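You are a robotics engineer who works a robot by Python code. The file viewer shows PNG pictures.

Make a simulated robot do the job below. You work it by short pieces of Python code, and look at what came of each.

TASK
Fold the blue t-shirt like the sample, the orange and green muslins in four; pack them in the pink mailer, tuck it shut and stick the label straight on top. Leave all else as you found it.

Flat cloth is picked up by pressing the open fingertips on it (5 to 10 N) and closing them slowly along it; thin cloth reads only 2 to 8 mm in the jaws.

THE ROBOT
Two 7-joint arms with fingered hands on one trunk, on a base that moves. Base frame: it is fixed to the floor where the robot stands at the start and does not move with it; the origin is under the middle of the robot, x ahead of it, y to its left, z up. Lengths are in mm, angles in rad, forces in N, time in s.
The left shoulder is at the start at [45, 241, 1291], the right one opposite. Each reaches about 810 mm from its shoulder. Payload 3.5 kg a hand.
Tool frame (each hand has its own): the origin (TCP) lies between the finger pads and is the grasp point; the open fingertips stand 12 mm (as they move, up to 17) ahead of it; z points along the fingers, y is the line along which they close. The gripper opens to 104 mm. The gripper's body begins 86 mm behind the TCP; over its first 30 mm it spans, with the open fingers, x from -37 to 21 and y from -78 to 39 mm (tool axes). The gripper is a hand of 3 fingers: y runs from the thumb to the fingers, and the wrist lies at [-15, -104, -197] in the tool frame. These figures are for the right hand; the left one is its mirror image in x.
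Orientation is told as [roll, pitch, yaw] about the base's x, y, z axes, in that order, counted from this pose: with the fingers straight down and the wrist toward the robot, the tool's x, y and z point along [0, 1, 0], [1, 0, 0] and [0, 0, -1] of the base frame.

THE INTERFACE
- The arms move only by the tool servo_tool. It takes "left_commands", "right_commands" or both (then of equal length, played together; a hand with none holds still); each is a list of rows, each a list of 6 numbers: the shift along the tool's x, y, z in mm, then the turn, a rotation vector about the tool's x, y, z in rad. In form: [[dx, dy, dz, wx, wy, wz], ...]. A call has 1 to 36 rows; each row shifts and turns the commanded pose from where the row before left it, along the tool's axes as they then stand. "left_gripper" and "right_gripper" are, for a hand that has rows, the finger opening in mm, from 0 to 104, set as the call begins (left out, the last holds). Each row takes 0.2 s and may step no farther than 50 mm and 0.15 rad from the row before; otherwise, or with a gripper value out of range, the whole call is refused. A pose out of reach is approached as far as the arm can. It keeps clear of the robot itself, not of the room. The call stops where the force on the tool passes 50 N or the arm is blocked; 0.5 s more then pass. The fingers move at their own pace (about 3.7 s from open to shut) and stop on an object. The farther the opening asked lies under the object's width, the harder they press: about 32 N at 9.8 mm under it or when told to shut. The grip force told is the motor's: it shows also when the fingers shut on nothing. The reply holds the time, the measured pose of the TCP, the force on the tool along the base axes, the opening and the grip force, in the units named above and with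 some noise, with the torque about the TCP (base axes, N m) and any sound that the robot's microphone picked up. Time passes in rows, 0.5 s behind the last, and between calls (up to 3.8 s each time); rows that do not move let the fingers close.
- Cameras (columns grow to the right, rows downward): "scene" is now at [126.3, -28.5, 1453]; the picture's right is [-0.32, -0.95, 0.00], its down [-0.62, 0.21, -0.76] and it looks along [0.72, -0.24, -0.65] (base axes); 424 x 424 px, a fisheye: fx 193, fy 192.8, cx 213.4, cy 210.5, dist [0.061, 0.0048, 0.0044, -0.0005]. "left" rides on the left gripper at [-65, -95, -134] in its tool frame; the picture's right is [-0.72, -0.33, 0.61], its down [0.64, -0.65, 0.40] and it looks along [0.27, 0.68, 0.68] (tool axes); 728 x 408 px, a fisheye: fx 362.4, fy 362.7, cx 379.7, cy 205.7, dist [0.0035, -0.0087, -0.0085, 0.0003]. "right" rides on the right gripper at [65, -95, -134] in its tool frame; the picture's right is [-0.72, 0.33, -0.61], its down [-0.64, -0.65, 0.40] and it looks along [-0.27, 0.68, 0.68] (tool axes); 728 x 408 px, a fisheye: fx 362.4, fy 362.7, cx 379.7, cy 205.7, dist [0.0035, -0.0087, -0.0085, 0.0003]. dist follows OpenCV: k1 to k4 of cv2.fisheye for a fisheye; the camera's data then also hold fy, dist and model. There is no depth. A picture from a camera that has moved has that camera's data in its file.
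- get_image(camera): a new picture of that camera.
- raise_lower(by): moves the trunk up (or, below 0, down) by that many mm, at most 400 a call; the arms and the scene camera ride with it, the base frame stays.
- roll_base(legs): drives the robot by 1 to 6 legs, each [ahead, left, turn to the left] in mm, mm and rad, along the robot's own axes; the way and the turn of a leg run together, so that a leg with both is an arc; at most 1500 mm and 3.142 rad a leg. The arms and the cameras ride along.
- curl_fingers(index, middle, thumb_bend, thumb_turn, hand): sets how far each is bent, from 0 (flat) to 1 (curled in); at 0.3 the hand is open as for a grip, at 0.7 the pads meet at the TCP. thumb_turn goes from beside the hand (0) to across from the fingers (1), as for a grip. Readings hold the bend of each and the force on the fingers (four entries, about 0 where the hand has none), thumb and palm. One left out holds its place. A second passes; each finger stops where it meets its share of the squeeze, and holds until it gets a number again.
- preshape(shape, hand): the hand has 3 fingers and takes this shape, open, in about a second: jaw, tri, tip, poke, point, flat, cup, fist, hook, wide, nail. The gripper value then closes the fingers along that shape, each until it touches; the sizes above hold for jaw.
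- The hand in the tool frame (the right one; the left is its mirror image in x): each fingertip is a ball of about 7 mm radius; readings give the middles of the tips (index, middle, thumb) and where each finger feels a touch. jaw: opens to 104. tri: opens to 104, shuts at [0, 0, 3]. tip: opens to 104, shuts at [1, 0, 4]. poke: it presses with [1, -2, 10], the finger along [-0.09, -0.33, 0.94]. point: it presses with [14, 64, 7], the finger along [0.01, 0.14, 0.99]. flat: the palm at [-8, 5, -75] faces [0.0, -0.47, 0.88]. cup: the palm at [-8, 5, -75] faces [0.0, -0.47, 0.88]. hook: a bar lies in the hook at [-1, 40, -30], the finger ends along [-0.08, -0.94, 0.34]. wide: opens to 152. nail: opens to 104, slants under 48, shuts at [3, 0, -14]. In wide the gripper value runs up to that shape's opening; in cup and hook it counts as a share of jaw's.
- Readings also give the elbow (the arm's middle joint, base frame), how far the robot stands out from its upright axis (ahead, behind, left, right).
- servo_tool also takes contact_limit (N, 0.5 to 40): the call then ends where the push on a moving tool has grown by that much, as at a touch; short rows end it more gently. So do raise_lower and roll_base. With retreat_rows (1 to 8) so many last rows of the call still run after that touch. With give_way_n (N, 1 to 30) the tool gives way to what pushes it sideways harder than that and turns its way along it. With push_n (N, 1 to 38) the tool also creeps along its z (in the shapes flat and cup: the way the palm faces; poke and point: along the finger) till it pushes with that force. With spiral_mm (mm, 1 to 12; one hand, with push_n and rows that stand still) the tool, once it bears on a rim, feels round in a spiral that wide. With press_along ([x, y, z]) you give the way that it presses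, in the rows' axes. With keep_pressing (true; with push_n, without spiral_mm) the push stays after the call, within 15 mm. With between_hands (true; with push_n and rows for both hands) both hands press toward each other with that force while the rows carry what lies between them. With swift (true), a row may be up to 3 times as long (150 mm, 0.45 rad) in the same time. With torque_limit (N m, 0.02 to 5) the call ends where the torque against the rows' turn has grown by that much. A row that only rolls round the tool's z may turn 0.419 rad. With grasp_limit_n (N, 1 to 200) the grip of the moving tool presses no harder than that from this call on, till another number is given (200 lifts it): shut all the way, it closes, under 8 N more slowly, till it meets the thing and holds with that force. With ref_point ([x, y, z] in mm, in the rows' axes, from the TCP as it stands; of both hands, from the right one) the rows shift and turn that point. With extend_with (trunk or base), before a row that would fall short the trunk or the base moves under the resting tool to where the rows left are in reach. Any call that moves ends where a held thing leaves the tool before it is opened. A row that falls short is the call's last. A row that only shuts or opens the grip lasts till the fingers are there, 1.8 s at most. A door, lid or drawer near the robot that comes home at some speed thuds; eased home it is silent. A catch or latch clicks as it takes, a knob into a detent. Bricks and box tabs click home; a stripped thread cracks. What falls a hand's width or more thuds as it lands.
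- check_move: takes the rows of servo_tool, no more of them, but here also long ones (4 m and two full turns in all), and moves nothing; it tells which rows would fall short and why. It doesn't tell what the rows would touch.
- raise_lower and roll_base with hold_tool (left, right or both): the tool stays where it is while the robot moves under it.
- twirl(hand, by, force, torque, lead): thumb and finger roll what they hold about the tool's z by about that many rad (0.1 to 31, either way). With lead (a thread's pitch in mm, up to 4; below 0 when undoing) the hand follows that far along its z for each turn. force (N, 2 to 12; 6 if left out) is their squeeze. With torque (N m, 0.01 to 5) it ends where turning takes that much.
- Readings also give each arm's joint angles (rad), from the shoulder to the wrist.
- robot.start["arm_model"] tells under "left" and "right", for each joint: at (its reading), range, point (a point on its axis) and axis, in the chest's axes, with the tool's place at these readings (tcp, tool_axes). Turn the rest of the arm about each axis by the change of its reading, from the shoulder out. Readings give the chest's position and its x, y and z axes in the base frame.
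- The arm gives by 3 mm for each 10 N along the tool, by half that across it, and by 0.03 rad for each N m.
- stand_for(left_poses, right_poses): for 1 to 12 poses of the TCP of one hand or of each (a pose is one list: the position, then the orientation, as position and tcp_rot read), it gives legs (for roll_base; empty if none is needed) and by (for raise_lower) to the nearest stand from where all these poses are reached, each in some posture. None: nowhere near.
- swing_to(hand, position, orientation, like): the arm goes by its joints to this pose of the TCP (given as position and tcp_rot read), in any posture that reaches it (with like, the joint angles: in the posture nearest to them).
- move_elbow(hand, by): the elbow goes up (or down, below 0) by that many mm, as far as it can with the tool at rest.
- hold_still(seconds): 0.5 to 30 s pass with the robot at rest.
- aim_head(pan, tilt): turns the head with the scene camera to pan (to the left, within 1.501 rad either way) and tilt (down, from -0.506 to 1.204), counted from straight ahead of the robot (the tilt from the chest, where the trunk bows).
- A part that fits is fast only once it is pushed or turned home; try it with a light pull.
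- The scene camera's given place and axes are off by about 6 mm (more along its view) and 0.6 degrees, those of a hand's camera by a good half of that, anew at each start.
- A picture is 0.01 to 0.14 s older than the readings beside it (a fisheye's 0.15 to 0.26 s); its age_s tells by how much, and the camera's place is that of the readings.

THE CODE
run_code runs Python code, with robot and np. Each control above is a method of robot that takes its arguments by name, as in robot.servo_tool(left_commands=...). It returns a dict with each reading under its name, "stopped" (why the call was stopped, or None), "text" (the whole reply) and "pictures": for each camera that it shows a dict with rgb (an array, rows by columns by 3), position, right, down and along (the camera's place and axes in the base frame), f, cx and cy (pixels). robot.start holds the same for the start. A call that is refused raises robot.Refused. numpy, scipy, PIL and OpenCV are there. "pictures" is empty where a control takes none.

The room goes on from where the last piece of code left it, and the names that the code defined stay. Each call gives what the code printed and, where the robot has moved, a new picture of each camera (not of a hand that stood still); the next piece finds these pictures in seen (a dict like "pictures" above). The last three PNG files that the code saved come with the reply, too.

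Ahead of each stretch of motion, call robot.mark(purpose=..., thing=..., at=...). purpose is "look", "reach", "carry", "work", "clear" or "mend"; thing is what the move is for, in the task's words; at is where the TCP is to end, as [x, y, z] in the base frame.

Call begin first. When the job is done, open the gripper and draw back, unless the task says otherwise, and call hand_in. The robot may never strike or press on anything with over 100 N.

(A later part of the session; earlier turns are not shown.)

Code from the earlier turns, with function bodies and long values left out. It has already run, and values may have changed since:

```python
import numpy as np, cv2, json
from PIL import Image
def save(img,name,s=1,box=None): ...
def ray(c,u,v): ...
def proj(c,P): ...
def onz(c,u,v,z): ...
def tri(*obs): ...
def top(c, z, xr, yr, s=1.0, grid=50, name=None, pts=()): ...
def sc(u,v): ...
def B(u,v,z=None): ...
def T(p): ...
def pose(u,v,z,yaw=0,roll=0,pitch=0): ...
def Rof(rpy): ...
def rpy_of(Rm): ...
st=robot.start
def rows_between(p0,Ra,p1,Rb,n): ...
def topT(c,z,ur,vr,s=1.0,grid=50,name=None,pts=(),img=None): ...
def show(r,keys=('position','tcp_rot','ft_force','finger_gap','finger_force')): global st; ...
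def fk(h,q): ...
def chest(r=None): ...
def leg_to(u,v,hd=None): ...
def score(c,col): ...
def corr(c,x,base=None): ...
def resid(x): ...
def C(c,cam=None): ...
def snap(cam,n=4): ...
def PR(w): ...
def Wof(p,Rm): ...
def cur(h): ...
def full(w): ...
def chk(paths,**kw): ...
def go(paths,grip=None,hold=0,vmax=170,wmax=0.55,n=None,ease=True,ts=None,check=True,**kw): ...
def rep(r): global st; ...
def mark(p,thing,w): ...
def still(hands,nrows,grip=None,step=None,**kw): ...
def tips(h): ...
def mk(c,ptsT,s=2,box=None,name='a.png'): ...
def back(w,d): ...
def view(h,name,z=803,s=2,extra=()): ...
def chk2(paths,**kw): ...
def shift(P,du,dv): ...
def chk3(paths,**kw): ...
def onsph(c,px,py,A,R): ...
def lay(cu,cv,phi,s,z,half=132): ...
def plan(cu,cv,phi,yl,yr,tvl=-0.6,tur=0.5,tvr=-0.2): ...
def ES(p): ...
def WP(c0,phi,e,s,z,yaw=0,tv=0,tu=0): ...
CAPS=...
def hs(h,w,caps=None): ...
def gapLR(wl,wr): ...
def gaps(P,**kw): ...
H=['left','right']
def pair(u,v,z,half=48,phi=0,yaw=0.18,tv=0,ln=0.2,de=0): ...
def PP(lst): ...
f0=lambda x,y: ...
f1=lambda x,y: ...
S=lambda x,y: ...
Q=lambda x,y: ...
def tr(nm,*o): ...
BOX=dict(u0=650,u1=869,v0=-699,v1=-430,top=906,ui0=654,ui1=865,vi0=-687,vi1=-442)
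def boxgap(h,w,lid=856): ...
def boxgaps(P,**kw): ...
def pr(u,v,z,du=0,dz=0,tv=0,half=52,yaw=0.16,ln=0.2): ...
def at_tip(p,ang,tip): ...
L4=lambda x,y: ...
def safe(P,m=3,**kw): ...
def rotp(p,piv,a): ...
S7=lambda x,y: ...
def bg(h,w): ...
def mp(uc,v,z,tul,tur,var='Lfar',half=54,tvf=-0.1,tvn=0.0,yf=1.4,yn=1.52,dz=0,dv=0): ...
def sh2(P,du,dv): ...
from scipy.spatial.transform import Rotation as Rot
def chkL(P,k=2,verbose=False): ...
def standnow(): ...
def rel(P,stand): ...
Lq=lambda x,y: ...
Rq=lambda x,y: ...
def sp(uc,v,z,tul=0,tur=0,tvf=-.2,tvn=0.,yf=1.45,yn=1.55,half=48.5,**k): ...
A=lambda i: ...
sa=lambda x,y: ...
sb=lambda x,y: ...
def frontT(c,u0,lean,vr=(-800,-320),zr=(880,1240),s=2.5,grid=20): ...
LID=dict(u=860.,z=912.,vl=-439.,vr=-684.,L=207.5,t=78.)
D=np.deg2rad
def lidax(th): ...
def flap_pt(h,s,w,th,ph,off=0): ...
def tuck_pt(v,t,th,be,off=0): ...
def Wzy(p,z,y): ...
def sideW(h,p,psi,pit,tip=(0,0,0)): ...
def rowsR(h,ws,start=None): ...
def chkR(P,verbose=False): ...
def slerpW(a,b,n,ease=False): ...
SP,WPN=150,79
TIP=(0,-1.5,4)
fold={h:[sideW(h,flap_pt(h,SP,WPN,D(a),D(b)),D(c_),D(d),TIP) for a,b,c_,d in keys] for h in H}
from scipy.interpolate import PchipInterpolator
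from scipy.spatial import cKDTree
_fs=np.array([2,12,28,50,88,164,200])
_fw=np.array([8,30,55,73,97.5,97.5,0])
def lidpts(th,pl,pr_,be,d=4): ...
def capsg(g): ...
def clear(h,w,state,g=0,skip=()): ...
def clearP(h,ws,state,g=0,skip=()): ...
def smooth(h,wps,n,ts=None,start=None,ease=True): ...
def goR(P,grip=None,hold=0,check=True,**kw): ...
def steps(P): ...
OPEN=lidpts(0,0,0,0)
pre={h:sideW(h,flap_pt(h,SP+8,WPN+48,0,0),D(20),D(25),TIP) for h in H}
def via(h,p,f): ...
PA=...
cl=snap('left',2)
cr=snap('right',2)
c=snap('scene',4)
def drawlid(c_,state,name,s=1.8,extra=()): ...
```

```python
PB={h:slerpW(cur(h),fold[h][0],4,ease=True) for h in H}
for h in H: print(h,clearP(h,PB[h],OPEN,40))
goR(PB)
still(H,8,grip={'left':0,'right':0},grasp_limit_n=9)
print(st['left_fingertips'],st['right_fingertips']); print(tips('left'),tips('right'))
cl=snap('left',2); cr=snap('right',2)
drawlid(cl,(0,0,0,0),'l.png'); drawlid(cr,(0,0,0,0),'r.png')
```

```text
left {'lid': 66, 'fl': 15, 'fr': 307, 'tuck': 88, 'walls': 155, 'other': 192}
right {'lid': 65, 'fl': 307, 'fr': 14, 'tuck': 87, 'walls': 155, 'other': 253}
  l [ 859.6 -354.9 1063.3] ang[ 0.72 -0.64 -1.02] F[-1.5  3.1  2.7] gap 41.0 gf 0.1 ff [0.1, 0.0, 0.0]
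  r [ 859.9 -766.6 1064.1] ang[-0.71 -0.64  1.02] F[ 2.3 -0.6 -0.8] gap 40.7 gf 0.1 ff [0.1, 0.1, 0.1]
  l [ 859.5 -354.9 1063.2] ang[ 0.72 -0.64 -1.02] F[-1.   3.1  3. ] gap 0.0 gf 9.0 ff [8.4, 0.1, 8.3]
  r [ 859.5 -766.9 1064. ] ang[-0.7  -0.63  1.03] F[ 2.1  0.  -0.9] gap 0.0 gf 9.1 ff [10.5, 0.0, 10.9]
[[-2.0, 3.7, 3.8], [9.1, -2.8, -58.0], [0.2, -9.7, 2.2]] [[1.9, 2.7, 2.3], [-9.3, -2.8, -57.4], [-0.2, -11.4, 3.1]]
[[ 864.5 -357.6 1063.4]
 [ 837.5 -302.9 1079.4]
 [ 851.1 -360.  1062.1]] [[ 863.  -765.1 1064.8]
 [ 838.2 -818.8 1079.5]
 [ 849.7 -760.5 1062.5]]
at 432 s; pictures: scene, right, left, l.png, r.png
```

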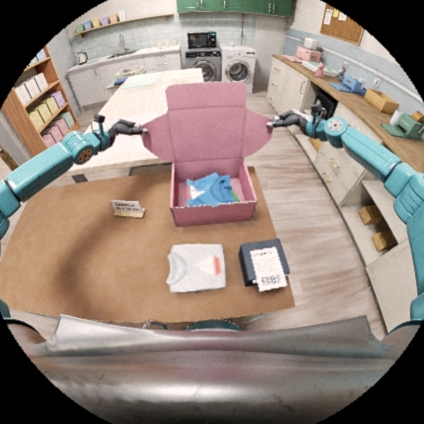

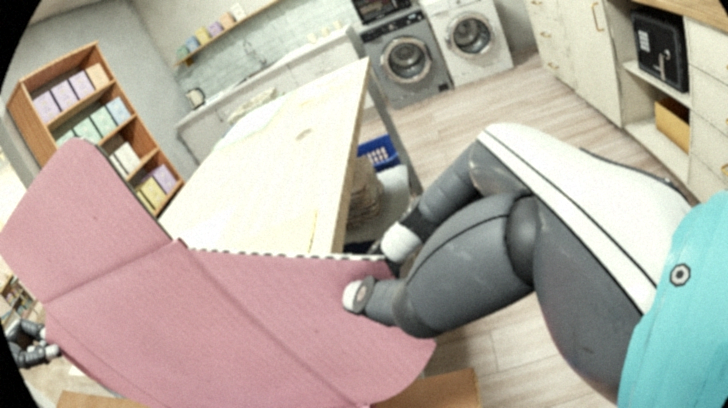

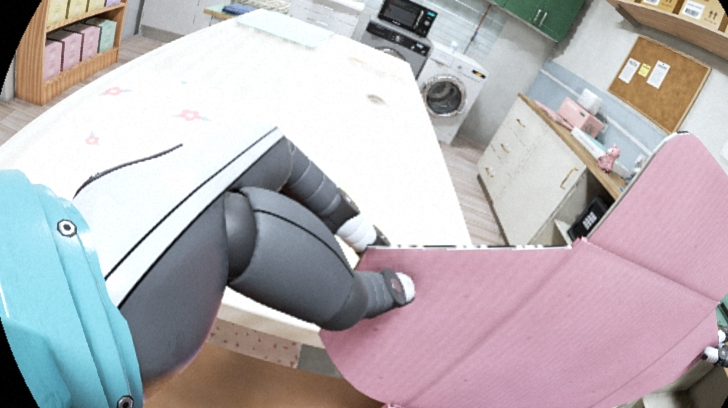

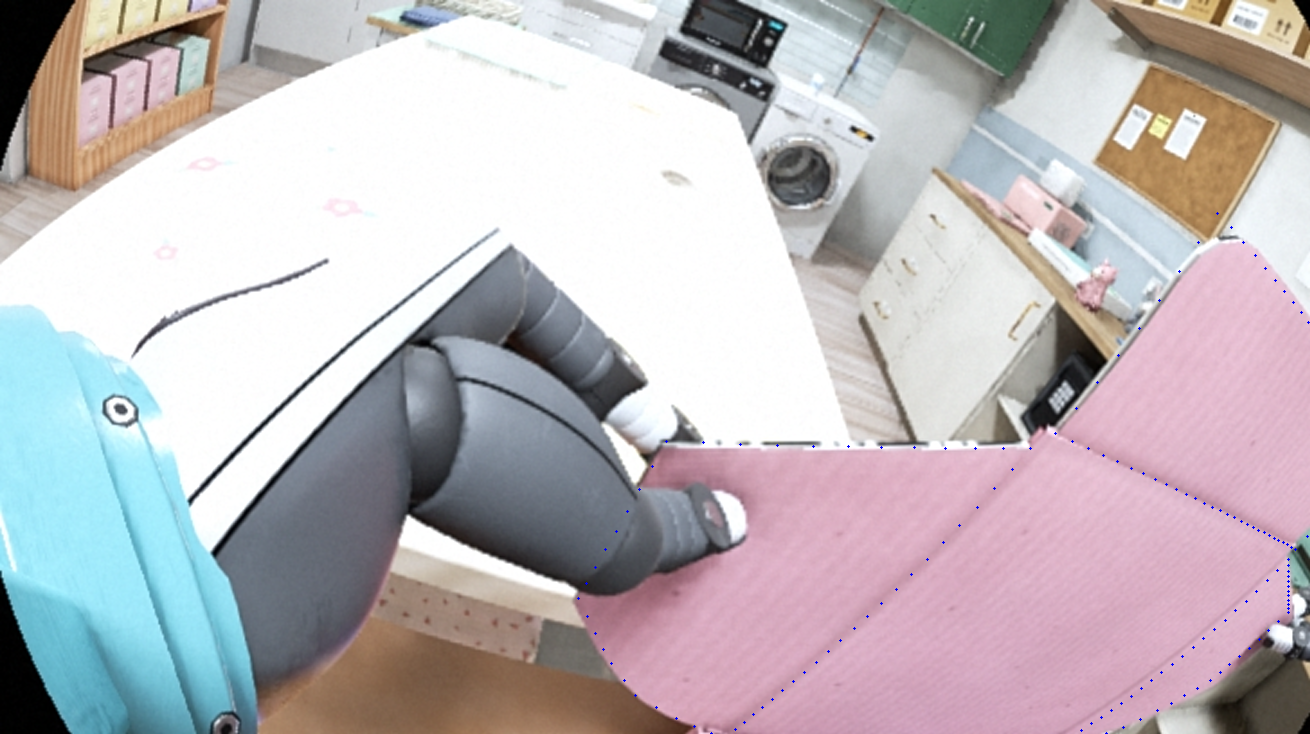

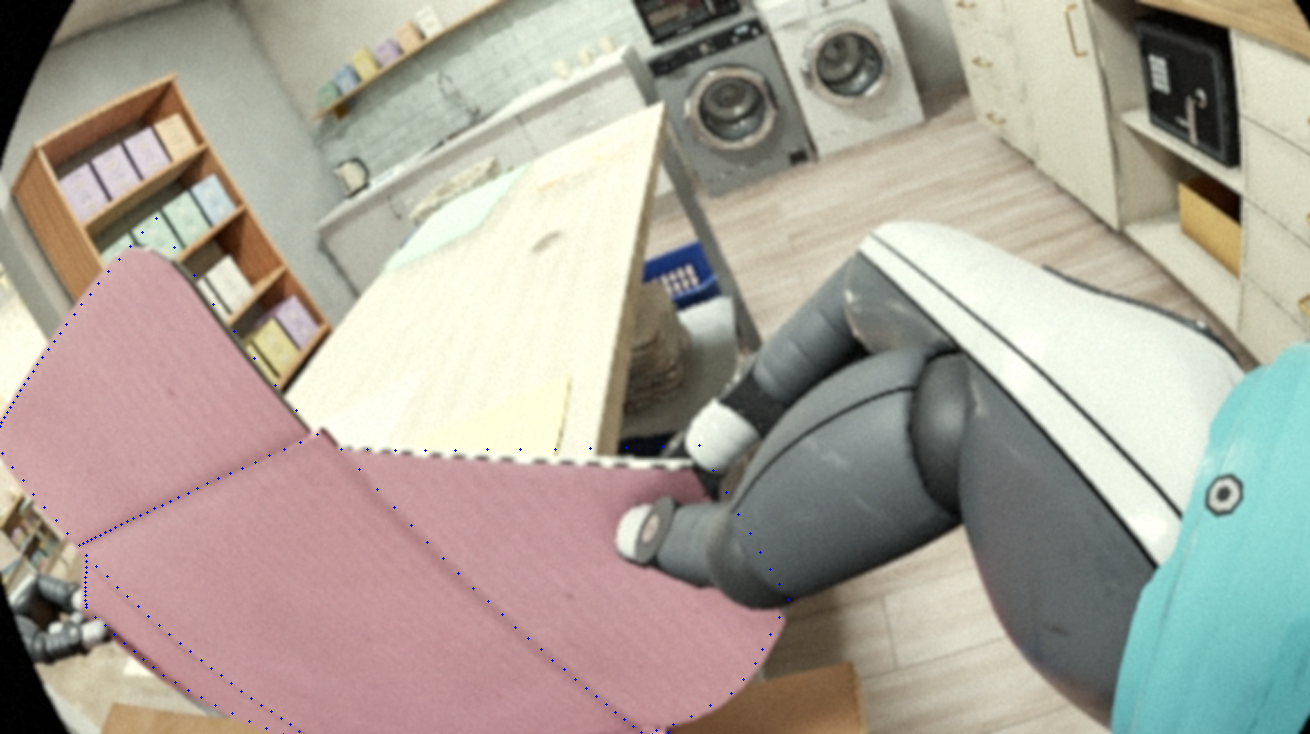

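```python
TIPS={'left':(-0.9,-3,3),'right':(0.85,-4.3,2.7)}; SW={'left':(150.8,80.2),'right':(151.6,78.8)}
K=np.array([(0,2,20,25),(0,25,30,25),(1,55,48,25),(4,82,64,24),(10,95,73,23),(30,96,75,20),(52,96,75,17)],float)
KT=np.array([0,25,55,82,104,160,220.]); KI=PchipInterpolator(KT,K)
def foldW(h,t):
    a,b,c_,d=D(KI(t)); return sideW(h,flap_pt(h,*SW[h],a,b),c_,d,TIPS[h])
e=lambda n:(lambda t:.5*t+.5*t*t*(3-2*t))(np.linspace(0,1,n+1)[1:])
tt=104*e(16); PF={h:[foldW(h,t) for t in tt] for h in H}
print(steps(PF),chkR(PF),min(gapLR(a,b) for a,b in zip(PF['left'],PF['right'])))
mark('work','pink mailer',PF['left'][-1])
goR(PF)
print(st['left_fingertips'],st['right_fingertips'])
cl=snap('left',2); cr=snap('right',2); c=snap('scene',3); S_=tuple(D([10,95,95,0]))
drawlid(cl,S_,'l.png'); drawlid(cr,S_,'r.png'); drawlid(c,S_,'s.png',s=5); Image.open('s.png').crop((600,350,1500,1200)).save('s.png')
```

```text
{'left': (np.float64(13.3), np.float64(0.09)), 'right': (np.float64(13.1), np.float64(0.09))} ok 40.42506570846842
  l [ 751.9 -440.1 1049.6] ang[ 1.45 -1.16 -0.27] F[-3.3  4.4  3.4] gap 0.4 gf 9.1 ff [9.8, 0.0, 8.0]
  r [ 755.5 -684.7 1051.1] ang[-1.46 -1.17  0.25] F[ 1.8 -6.2  1.3] gap 0.0 gf 9.1 ff [17.6, 0.0, 13.3]
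[[-2.3, 4.6, 4.2], [9.1, -2.8, -58.0], [-1.9, -7.9, 3.4]] [[0.3, 4.2, 3.9], [-8.6, -2.5, -60.0], [2.6, -11.1, 2.5]]
at 436 s; pictures: scene, right, left, l.png, r.png, s.png
```

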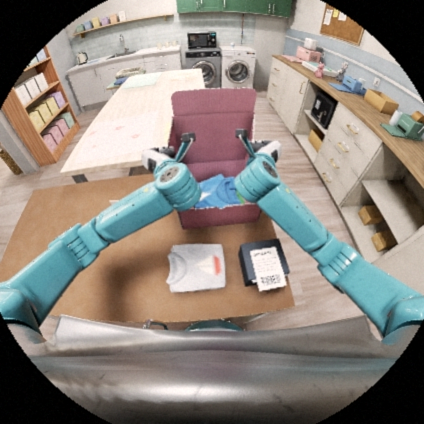

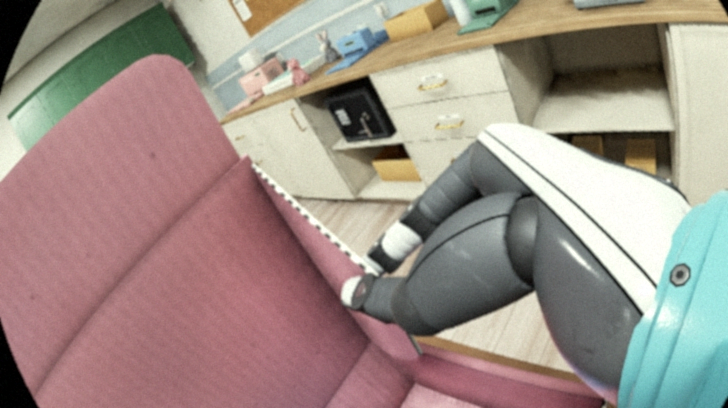

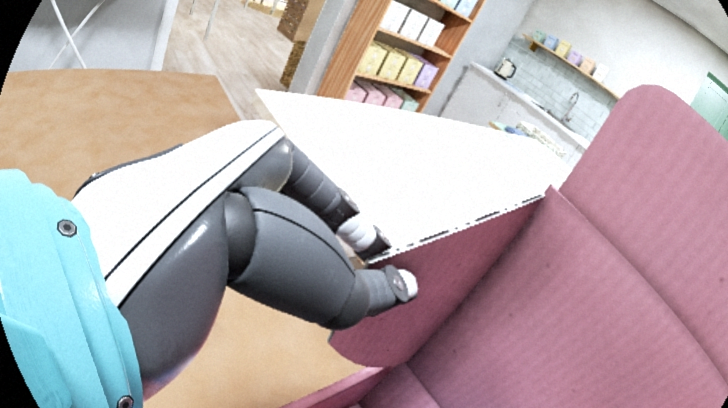

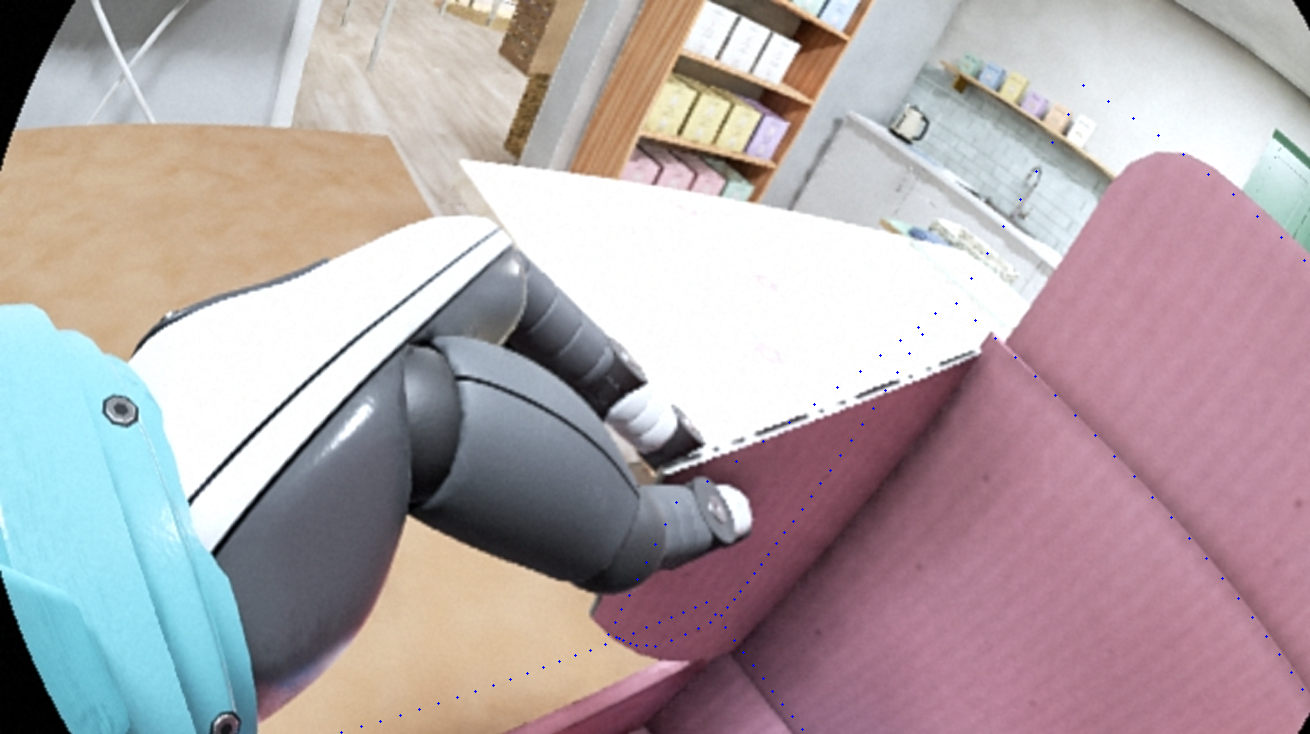

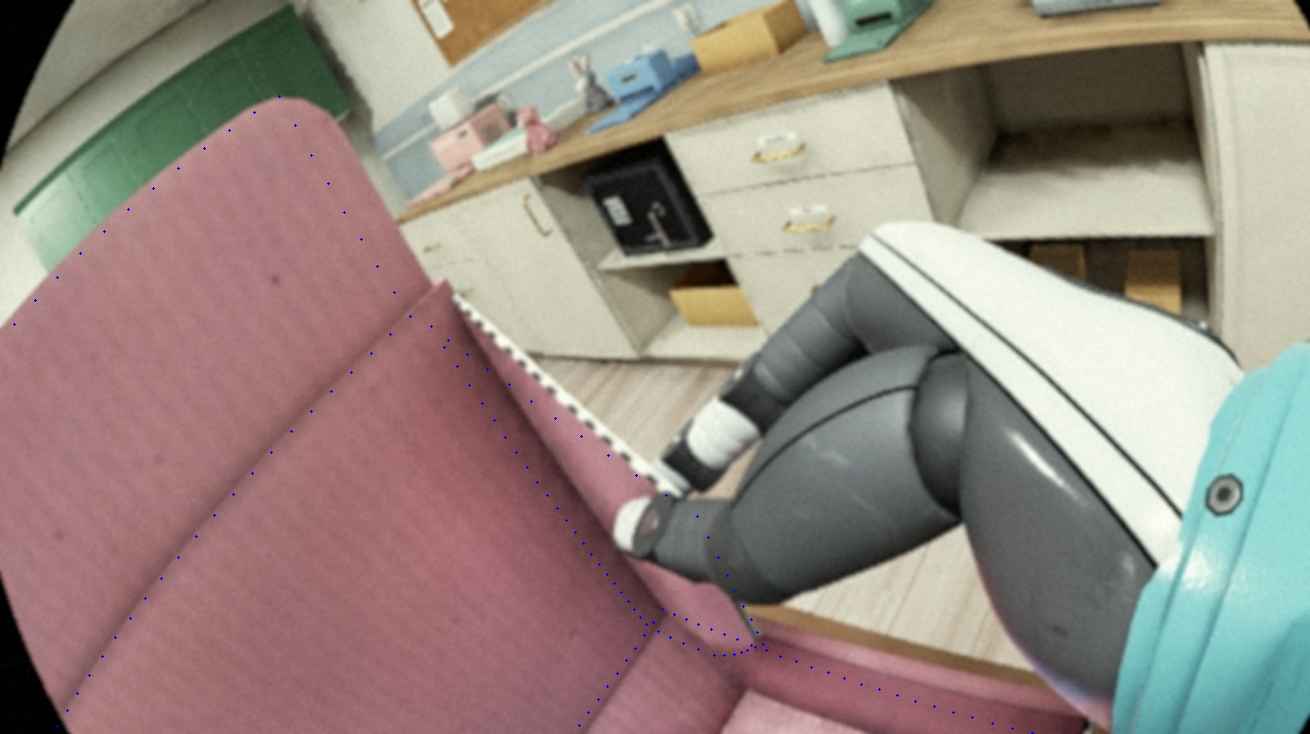

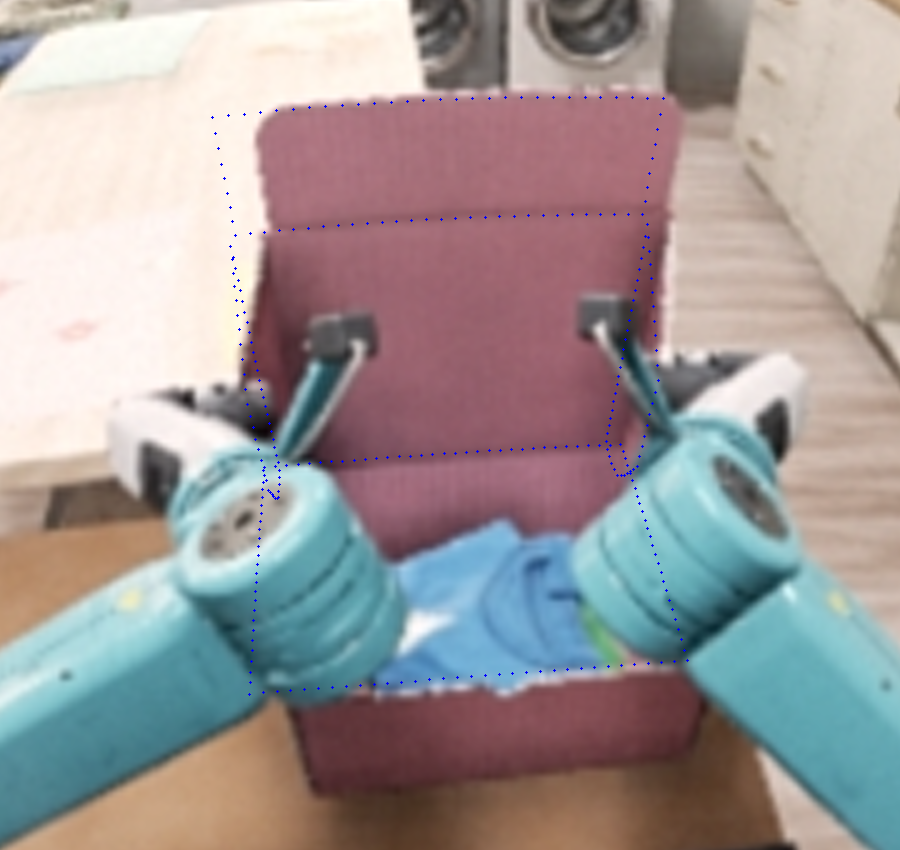

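```python
from scipy.optimize import least_squares
BC=np.array([757.,-561.5,0]); POSE=np.zeros(3)
def bx(p,ps=None):
    ps=POSE if ps is None else ps
    return BC+Rot.from_euler('z',ps[2]).apply(np.array(p,float)-BC)+np.array([ps[0],ps[1],0])
def mpt(nm,x):
    th,pl,pr_,be=x[3:7]; es,en=lidax(th); o=np.array([LID['u'],0,LID['z']])
    d={'TL':o+207.5*es+[0,LID['vl'],0],'TR':o+207.5*es+[0,LID['vr'],0],'HL':o+[0,LID['vl'],0],'HR':o+[0,LID['vr'],0],
       'FL1':flap_pt('left',164,97.5,th,pl),'FL2':flap_pt('left',88,97.5,th,pl),'FR1':flap_pt('right',164,97.5,th,pr_),'FR2':flap_pt('right',88,97.5,th,pr_),
       'BL':[649,-428,801],'BR':[649,-696,801],'UL':[649,-428,910],'UR':[649,-696,910],'floorR':[856,-683,808],'floorL':[856,-437,808],
       'PL':flap_pt('left',*SW['left'],th,pl),'PR':flap_pt('right',*SW['right'],th,pr_),'notch':[651,-561.5,910],
       'KL':tuck_pt(-449,72,th,be),'KR':tuck_pt(-674,72,th,be)}
    return bx(d[nm],x[:3])
def fitbox(obs,pts3=(),x0=None,prior=.02):
    x0=np.array(x0,float)
    def f(x):
        r=[]
        for nm,(c_,px,py) in obs:
            q=mpt(nm,x); dist=np.linalg.norm(q-T(c_['position'])); r+=list((proj(c_,np.array(B(*q)))-[px,py])*dist/c_['f']*(.6 if c_['f']<250 else 1))
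        for nm,p in pts3: r+=list(mpt(nm,x)-p)
        return np.r_[r,prior*(x-x0)*[1,1,100,100,100,100,100]]
    s_=least_squares(f,x0,x_scale=[1,1,.01,.01,.01,.01,.01]); print('du,dv',s_.x[:2].round(1),'yaw,th,pl,pr,be',np.rad2deg(s_.x[2:]).round(1)); print(f(s_.x)[:-7].round(1)); return s_.x
pinch=lambda h:(tips(h)[0]+tips(h)[2])/2
s5=lambda x,y:(c,(600+x)/5-.5,(350+y)/5-.5); l_=lambda x,y:(cl,*Q(x,y)); r_=lambda x,y:(cr,*Q(x,y))
X=fitbox([('BL',s5(313,795)),('BR',s5(693,757)),('notch',s5(510,678)),('TL',l_(993,335)),('FL1',l_(662,472)),('FL2',l_(592,612)),('HL',l_(735,655)),('TR',r_(445,281)),('HR',r_(665,612)),('FR2',r_(758,640)),('floorR',r_(745,690))],[('PL',pinch('left')),('PR',pinch('right'))],[0,-12,0,*D([10,85,100,0])])
print(pinch('left'),pinch('right'))
r=rep(robot.hold_still(seconds=.5)) if False else None
print(st['left_torque'],st['right_torque'])
```

```text
du,dv [ -4.4 -18.5] yaw,th,pl,pr,be [  1.1   8.3  79.3 105.8   0. ]
[-1.9 -0.3 -2.  -0.2 -1.8 -0.2 -1.6 -2.1 -0.1 -0.4 -0.3  0.4 -2.4 -4.3  1.7 -2.5  2.  -5.2 -1.4 -1.6  1.8 -1.2 -2.3  0.3 -0.2  2.6 -0.5 -0.1]
[ 755.55 -442.85 1050.05] [ 757.95 -680.45 1051.2 ]
[-0.04, 0.02, -0.27] [0.02, -0.15, -0.03]
at 436 s; pictures: none, as the robot has not moved
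```

```python
POSE=np.array([X[0],X[1],X[2]])
TIPS={h:tuple((np.array(st[h+'_fingertips'][0])+np.array(st[h+'_fingertips'][2]))/2) for h in H}
def swof(h,x):
    es,en=lidax(x[3]); p=pinch(h); o=bx([LID['u'],LID['vl' if h=='left' else 'vr'],LID['z']],x[:3]); d=Rot.from_euler('z',-x[2]).apply(p-o)
    s=d@es; w=np.hypot(d@en,d[1]); ph=np.arctan2(d@en,d[1]*(1 if h=='left' else -1)); return s,w,np.rad2deg(ph)
sw={h:swof(h,X) for h in H}; print(sw)
def foldW2(h,th,ph,psi,pit): return sideW(h,bx(flap_pt(h,sw[h][0],sw[h][1],D(th),D(ph))),D(psi),D(pit),TIPS[h])
KL=PchipInterpolator([0,1,2],[(8.3,sw['left'][2],72,23),(13,96,72,22),(30,98,72,20)])
KR=PchipInterpolator([0,1,2],[(8.3,sw['right'][2],73,23),(13,104.5,73,22),(30,104,73,20)])
tt=2*e(10); PF={'left':[foldW2('left',*KL(t)) for t in tt],'right':[foldW2('right',*KR(t)) for t in tt]}
print(np.round(foldW2('left',*KL(0))-cur('left'),2),np.round(foldW2('right',*KR(0))-cur('right'),2))
print(steps(PF),chkR(PF),[int(gapLR(a,b)) for a,b in zip(PF['left'],PF['right'])])
assert min(gapLR(a,b) for a,b in zip(PF['left'],PF['right']))>5
mark('work','pink mailer',PF['left'][-1])
goR(PF)
def drawlid(c_,x,name,s=1.8,extra=(),crop=None):
    im=cv2.resize(c_['rgb'],None,fx=s,fy=s,interpolation=cv2.INTER_CUBIC); th,pl,pr_,be=x[3:7]
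    polys=[[flap_pt(h,a,b,th,p_) for a,b in [(2,0)]+list(zip(_fs,_fw))+[(2,0)]] for h,p_ in(('left',pl),('right',pr_))]
    polys.append([tuck_pt(v,t,th,be) for v,t in((-443,0),(-443,78),(-680,78),(-680,0),(-443,0))])
    polys.append([np.array([u,v,910.]) for u,v in((649,-428),(649,-696),(860,-696),(860,-428),(649,-428))])
    for pl_ in polys:
        for a,b in zip(pl_,pl_[1:]):
            for t in np.linspace(0,1,max(2,int(np.linalg.norm(b-a)/8))):
                q=proj(c_,np.array(B(*bx(a+(b-a)*t,x[:3]))))
                if np.all(np.abs(q)<3000): cv2.circle(im,(int((q[0]+.5)*s),int((q[1]+.5)*s)),1,(0,0,255),-1)
    for p in extra:
        q=proj(c_,np.array(B(*p))); cv2.drawMarker(im,(int((q[0]+.5)*s),int((q[1]+.5)*s)),(255,0,0),cv2.MARKER_CROSS,12)
    im=Image.fromarray(im); (im.crop(crop) if crop else im).save(name)
def look3(x,hands=H):
    global cl,cr,c
    if 'left' in hands: cl=snap('left',2); drawlid(cl,x,'l.png')
    if 'right' in hands: cr=snap('right',2); drawlid(cr,x,'r.png')
    c=snap('scene',3); drawlid(c,x,'s.png',s=5,crop=(600,350,1500,1200))
X=np.r_[POSE,D([30,98,104,0])]; look3(X)
```

```text
{'left': (np.float64(150.679349786832), np.float64(77.8475001105388), np.float64(79.17701465568923)), 'right': (np.float64(152.12473953632775), np.float64(81.43442115095627), np.float64(105.68469591417771))}
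[ 0.11  0.12  0.01 -0.01  0.01 -0.02] [ 0.11 -0.07  0.03  0.01  0.02  0.02]
{'left': (np.float64(12.0), np.float64(0.022)), 'right': (np.float64(12.2), np.float64(0.027))} ok [45, 40, 35, 30, 28, 28, 27, 27, 27, 27]
  l [ 707.2 -464.8 1003.9] ang[ 1.47 -1.21 -0.29] F[-3.7  5.6  2.2] gap 0.8 gf 9.2 ff [14.2, 0.0, 10.2]
  r [ 710.4 -687.8 1005.1] ang[-1.47 -1.21  0.28] F[ 1.4 -5.6  1.9] gap 0.0 gf 8.8 ff [16.3, 0.0, 13.5]
at 439 s; pictures: scene, right, left, l.png, r.png, s.png
```

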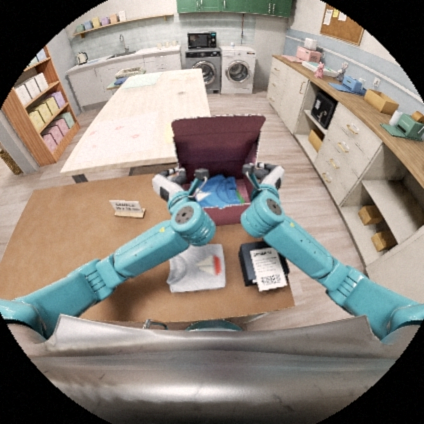

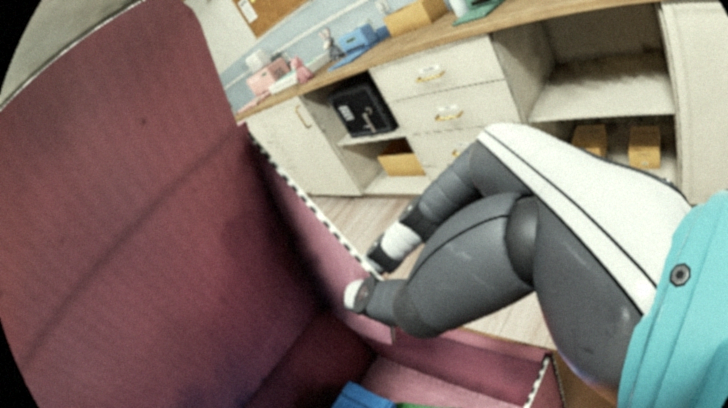

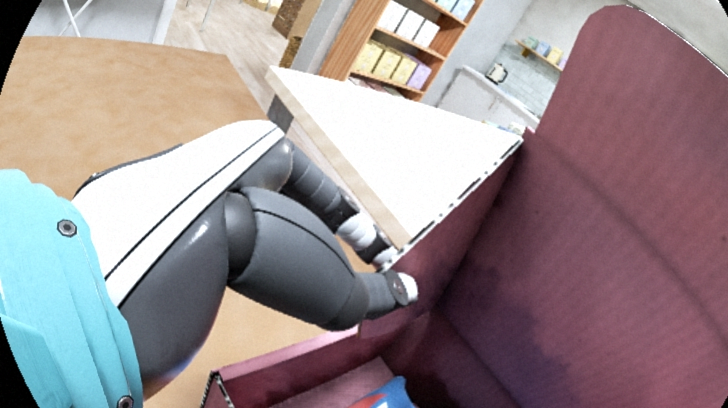

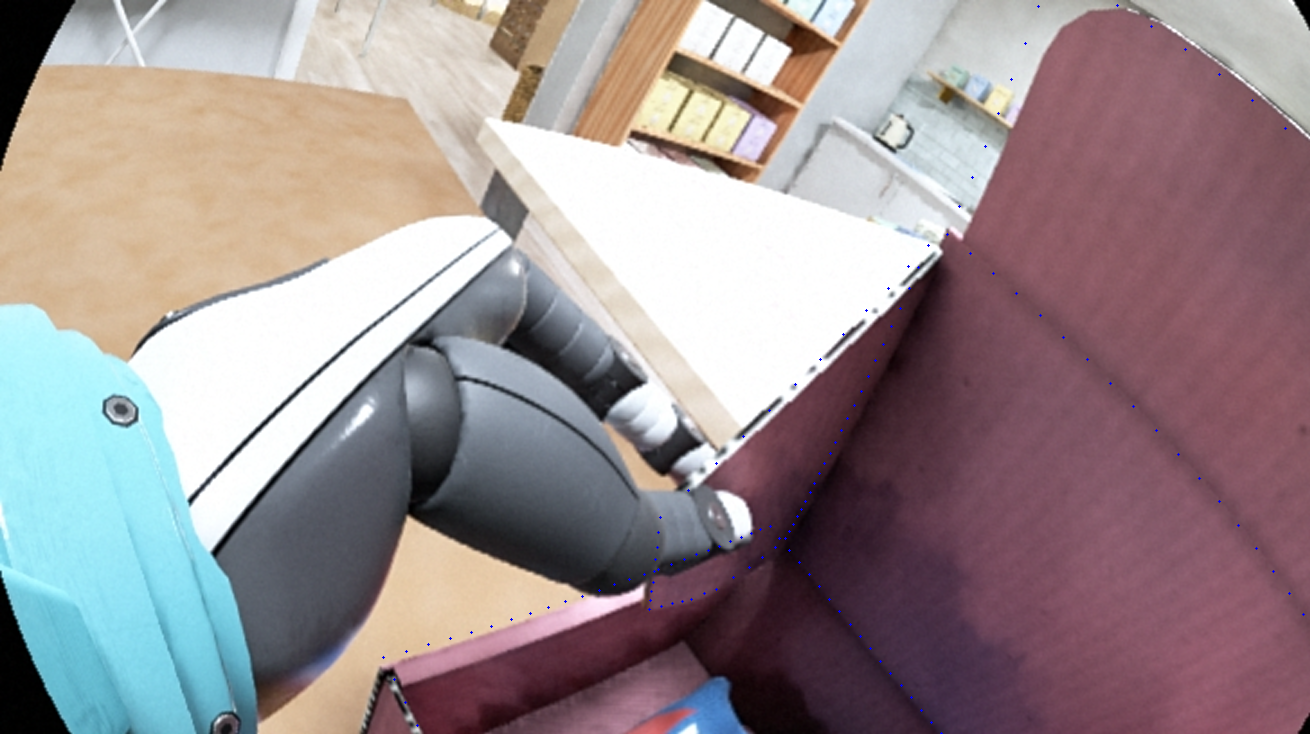

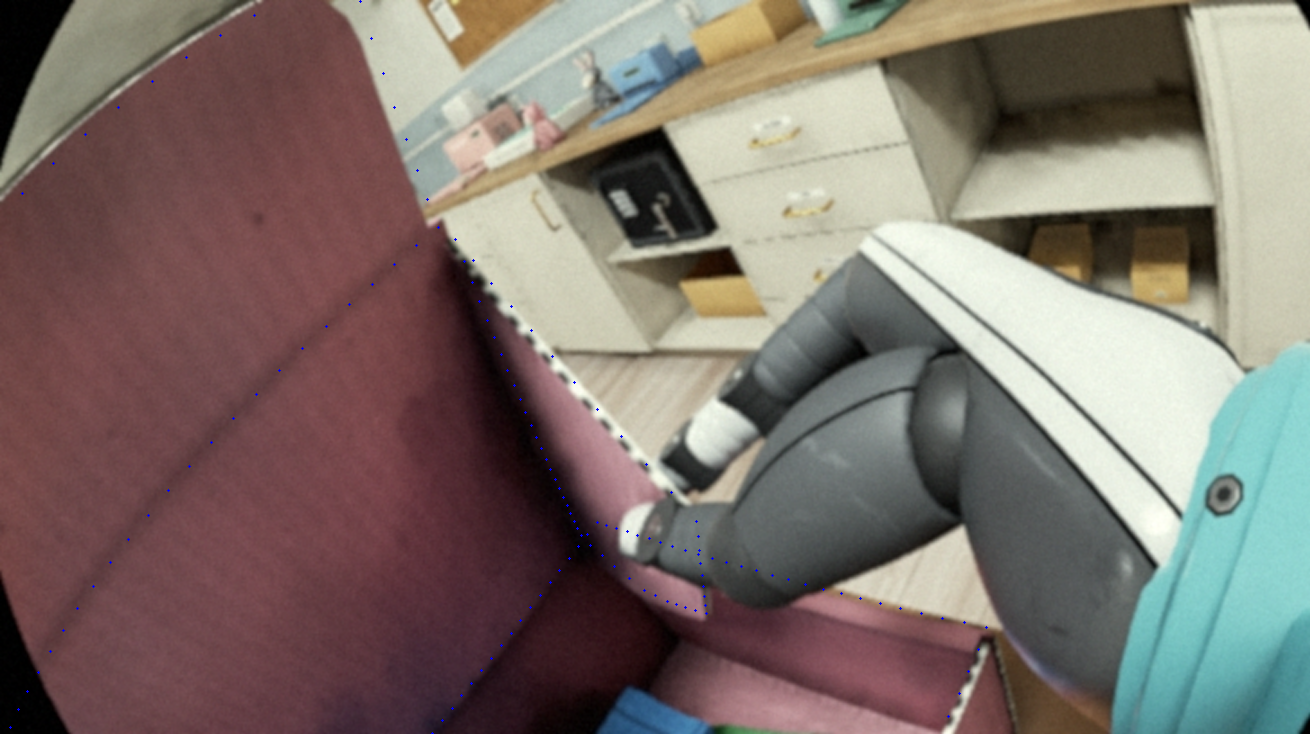

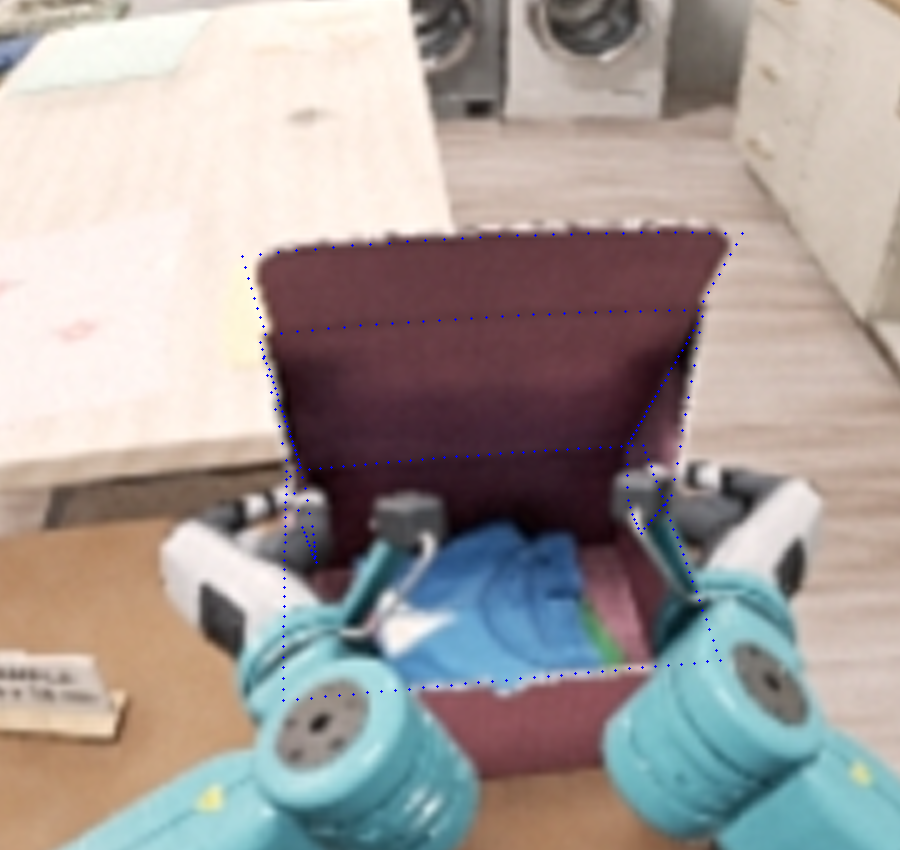

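```python
def clear(h,w,state,g=0,skip=(),detail=False):
    s=hs(h,w,capsg(g)); out={}; pw=s[:,:3]
    p=BC+Rot.from_euler('z',-POSE[2]).apply(pw-BC-np.array([POSE[0],POSE[1],0]))
    for k_,q in state.items():
        if k_ in skip: continue
        out[k_]=cKDTree(q).query(p)[0]-s[:,3]-1.5
    b=BOX
    def dbox(p,lo,hi): return np.linalg.norm(np.maximum(np.maximum(np.array(lo)-p,p-np.array(hi)),0),axis=1)-s[:,3]
    out['front']=dbox(p,(b['u0'],b['v0'],800),(b['ui0'],b['v1'],b['top'])); out['back']=dbox(p,(857,b['v0'],800),(862,b['v1'],b['top']))
    out['sides']=np.minimum(dbox(p,(b['u0'],b['vi1'],800),(862,b['v1'],b['top'])),dbox(p,(b['u0'],b['v0'],800),(862,b['vi0'],b['top'])))
    out['other']=np.min([dbox(pw,(400,-745,800),(530,-615,885)),dbox(pw,(690,-310,800),(755,-180,872)),dbox(pw,(420,-580,800),(582,-400,825)),dbox(pw,(340,-750,780),(933,385,800.5))],0)
    if detail: return {k_:(int(v.min()),int(v.argmin())) for k_,v in out.items()}
    return {k_:v.min() for k_,v in out.items()}
KL=PchipInterpolator([0,1],[(30,98,72,20),(55,97,72,15)]); KR=PchipInterpolator([0,1],[(30,104,73,20),(55,102,73,15)])
tt=e(9); PF={'left':[foldW2('left',*KL(t)) for t in tt],'right':[foldW2('right',*KR(t)) for t in tt]}
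sts=[lidpts(D(KL(t)[0]),D(KL(t)[1]),D(KR(t)[1]),0,d=6) for t in tt]
print(clearP('left',PF['left'],sts,0,('fl',)),clearP('right',PF['right'],sts,0,('fr',)))
print(steps(PF),chkR(PF),[int(gapLR(a,b)) for a,b in zip(PF['left'],PF['right'])])
assert min(clearP('left',PF['left'],sts,0,('fl',)).values())>=3 and min(clearP('right',PF['right'],sts,0,('fr',)).values())>=3
mark('work','pink mailer',PF['left'][-1])
goR(PF)
X=np.r_[POSE,D([55,97,102,0])]; look3(X)
```

```text
{'lid': 67, 'fr': 169, 'tuck': 68, 'front': 11, 'back': 157, 'sides': 16, 'other': 84} {'lid': 68, 'fl': 169, 'tuck': 66, 'front': 10, 'back': 159, 'sides': 17, 'other': 29}
{'left': (np.float64(10.3), np.float64(0.012)), 'right': (np.float64(10.5), np.float64(0.012))} ok [28, 28, 29, 30, 31, 32, 33, 33, 34]
  l [ 682.1 -466.5  931.7] ang[ 1.48 -1.29 -0.31] F[-2.4  4.8  1.3] gap 0.4 gf 8.4 ff [10.9, 0.0, 8.6]
  r [ 684.  -690.2  931.1] ang[-1.49 -1.28  0.3 ] F[ 3.2 -3.9  0.4] gap 0.0 gf 9.5 ff [12.1, 0.1, 10.0]
at 441 s; pictures: scene, right, left, l.png, r.png, s.png
```

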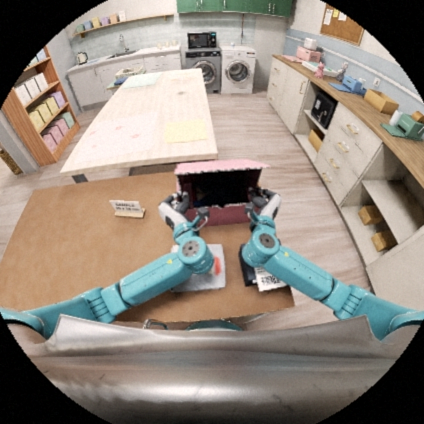

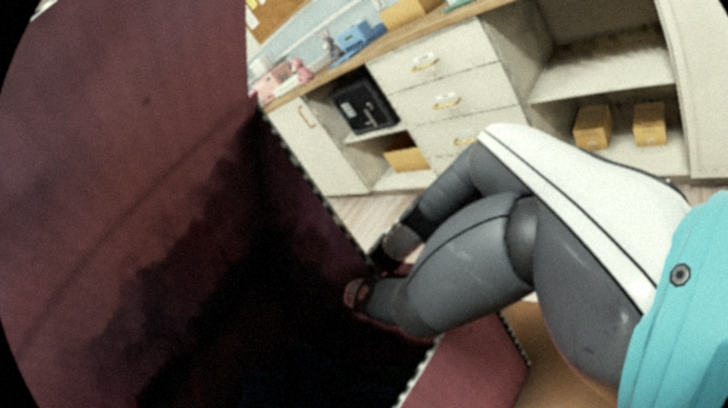

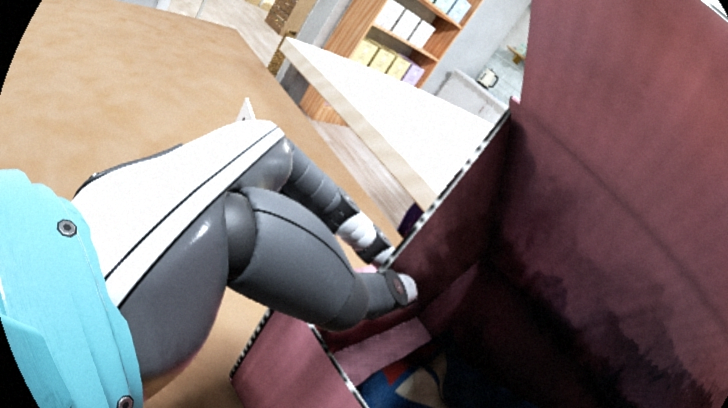

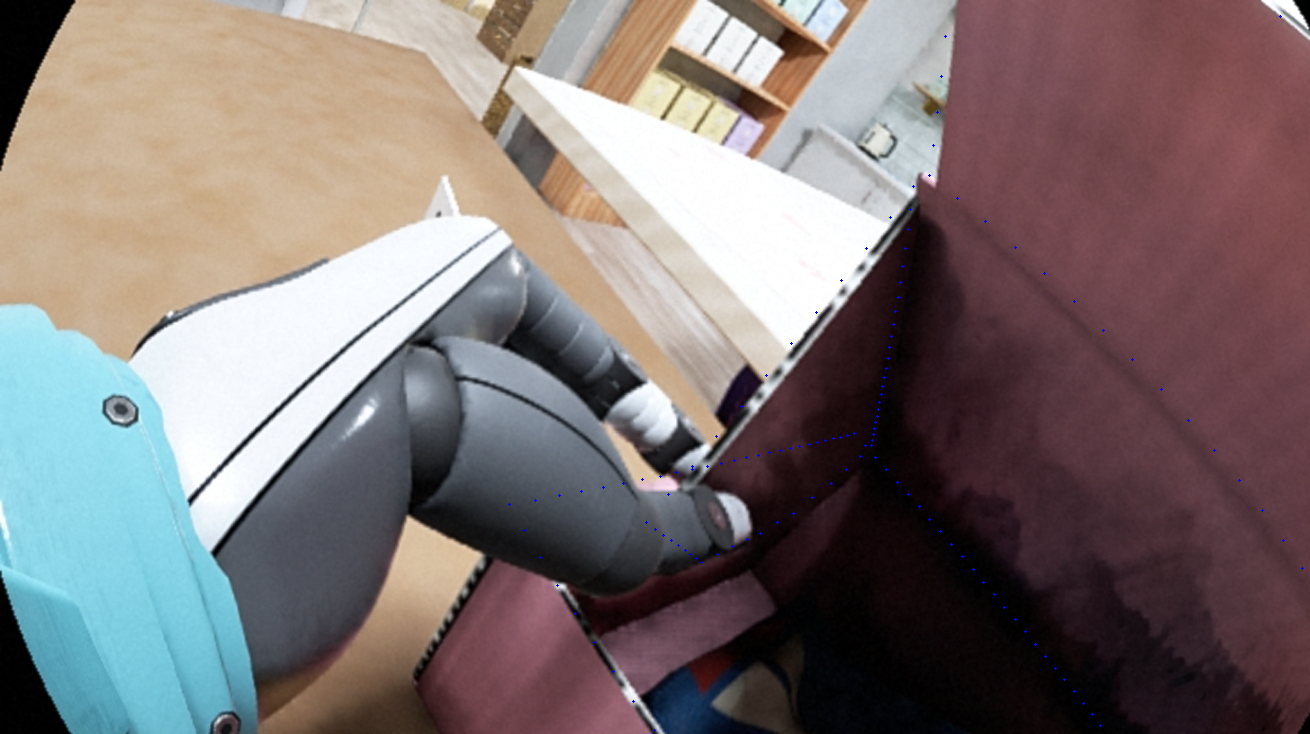

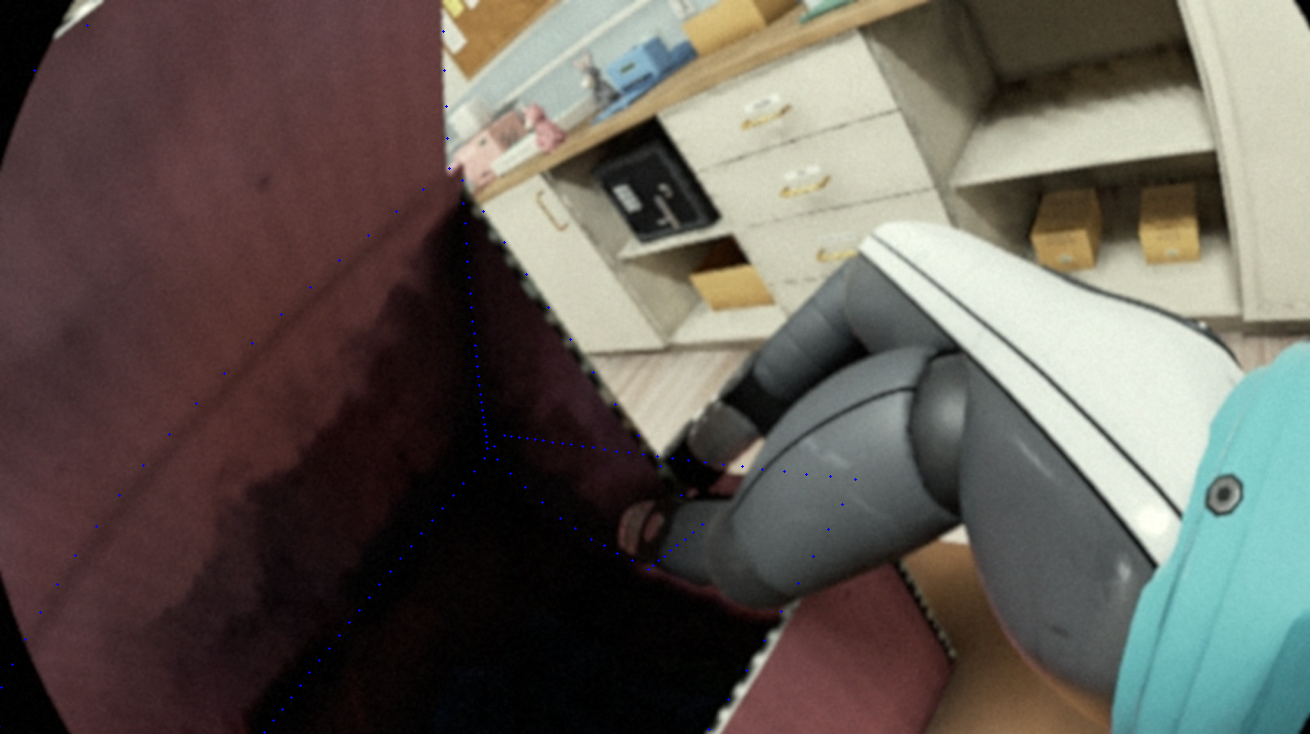

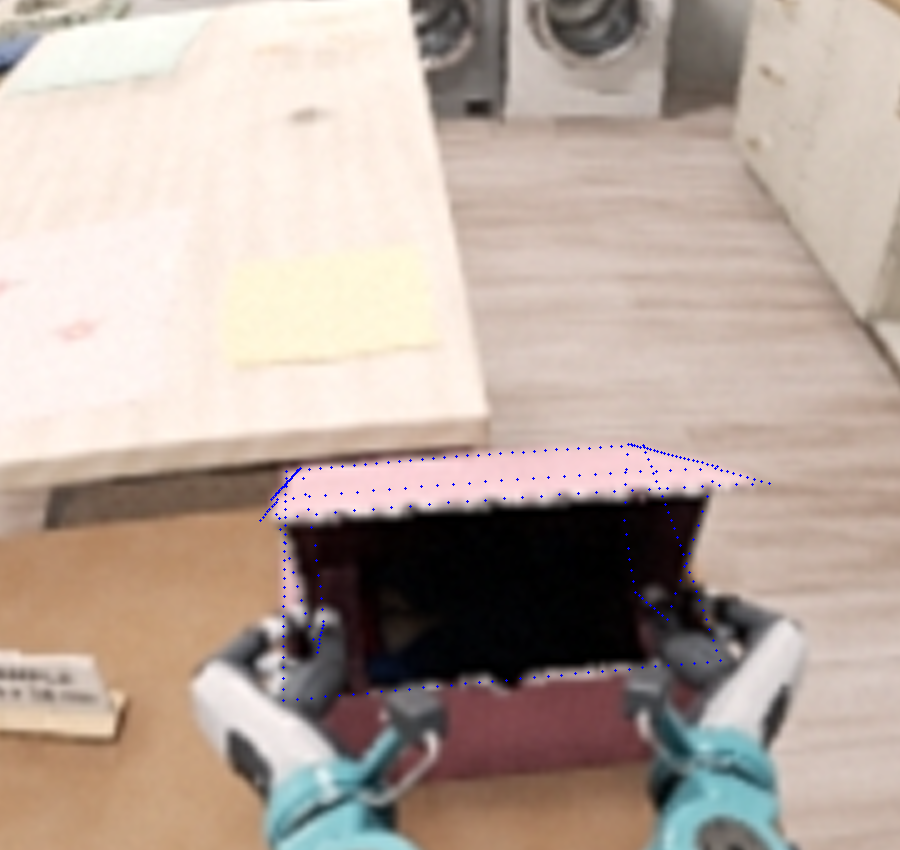

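```python
print(T(st['left_elbow']),T(st['right_elbow']))
def mv(w,d): w=np.array(full(w)).copy(); w[:3]+=d; return w
PL=[mv(cur('left'),(0,1,0)),mv(cur('left'),(0,2,0)),mv(cur('left'),(0,2,0)),mv(cur('left'),(0,2,0))]
PRr=[mv(cur('right'),(0,-3,0)),mv(cur('right'),(0,-7,0)),mv(cur('right'),(0,-9,0)),mv(cur('right'),(0,-9,0))]
PL+=slerpW(PL[-1],mv(PL[-1],(-50,14,14)),4,True); PRr+=slerpW(PRr[-1],mv(PRr[-1],(-50,-14,14)),4,True)
P={'left':PL,'right':PRr}; S0=lidpts(D(56),D(90),D(90),0)
print(clearP('left',PL[3:],S0,38),clearP('right',PRr[3:],S0,38),chkR(P))
mark('clear','pink mailer',PL[-1])
goR(P,grip={'left':38,'right':38})
X=np.r_[POSE,D([55,90,90,0])]; look3(X)
```

```text
[ 350.4936 -250.8052  936.    ] [ 288.6887 -863.7637  949.    ]
{'lid': 65, 'fl': 8, 'fr': 186, 'tuck': 64, 'front': 9, 'back': 151, 'sides': 15, 'other': 87} {'lid': 68, 'fl': 184, 'fr': 10, 'tuck': 63, 'front': 9, 'back': 154, 'sides': 14, 'other': 30} ok
  l [ 632.5 -451.5  945.1] ang[ 1.48 -1.28 -0.32] F[-2.4  1.4  0.7] gap 39.5 gf 0.1 ff [0.1, 0.0, 0.0]
  r [ 634.5 -712.5  944.6] ang[-1.48 -1.28  0.3 ] F[ 2.3 -1.5 -1.1] gap 38.4 gf 0.1 ff [0.1, 0.0, 0.1]
at 443 s; pictures: scene, right, left, l.png, r.png, s.png
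```

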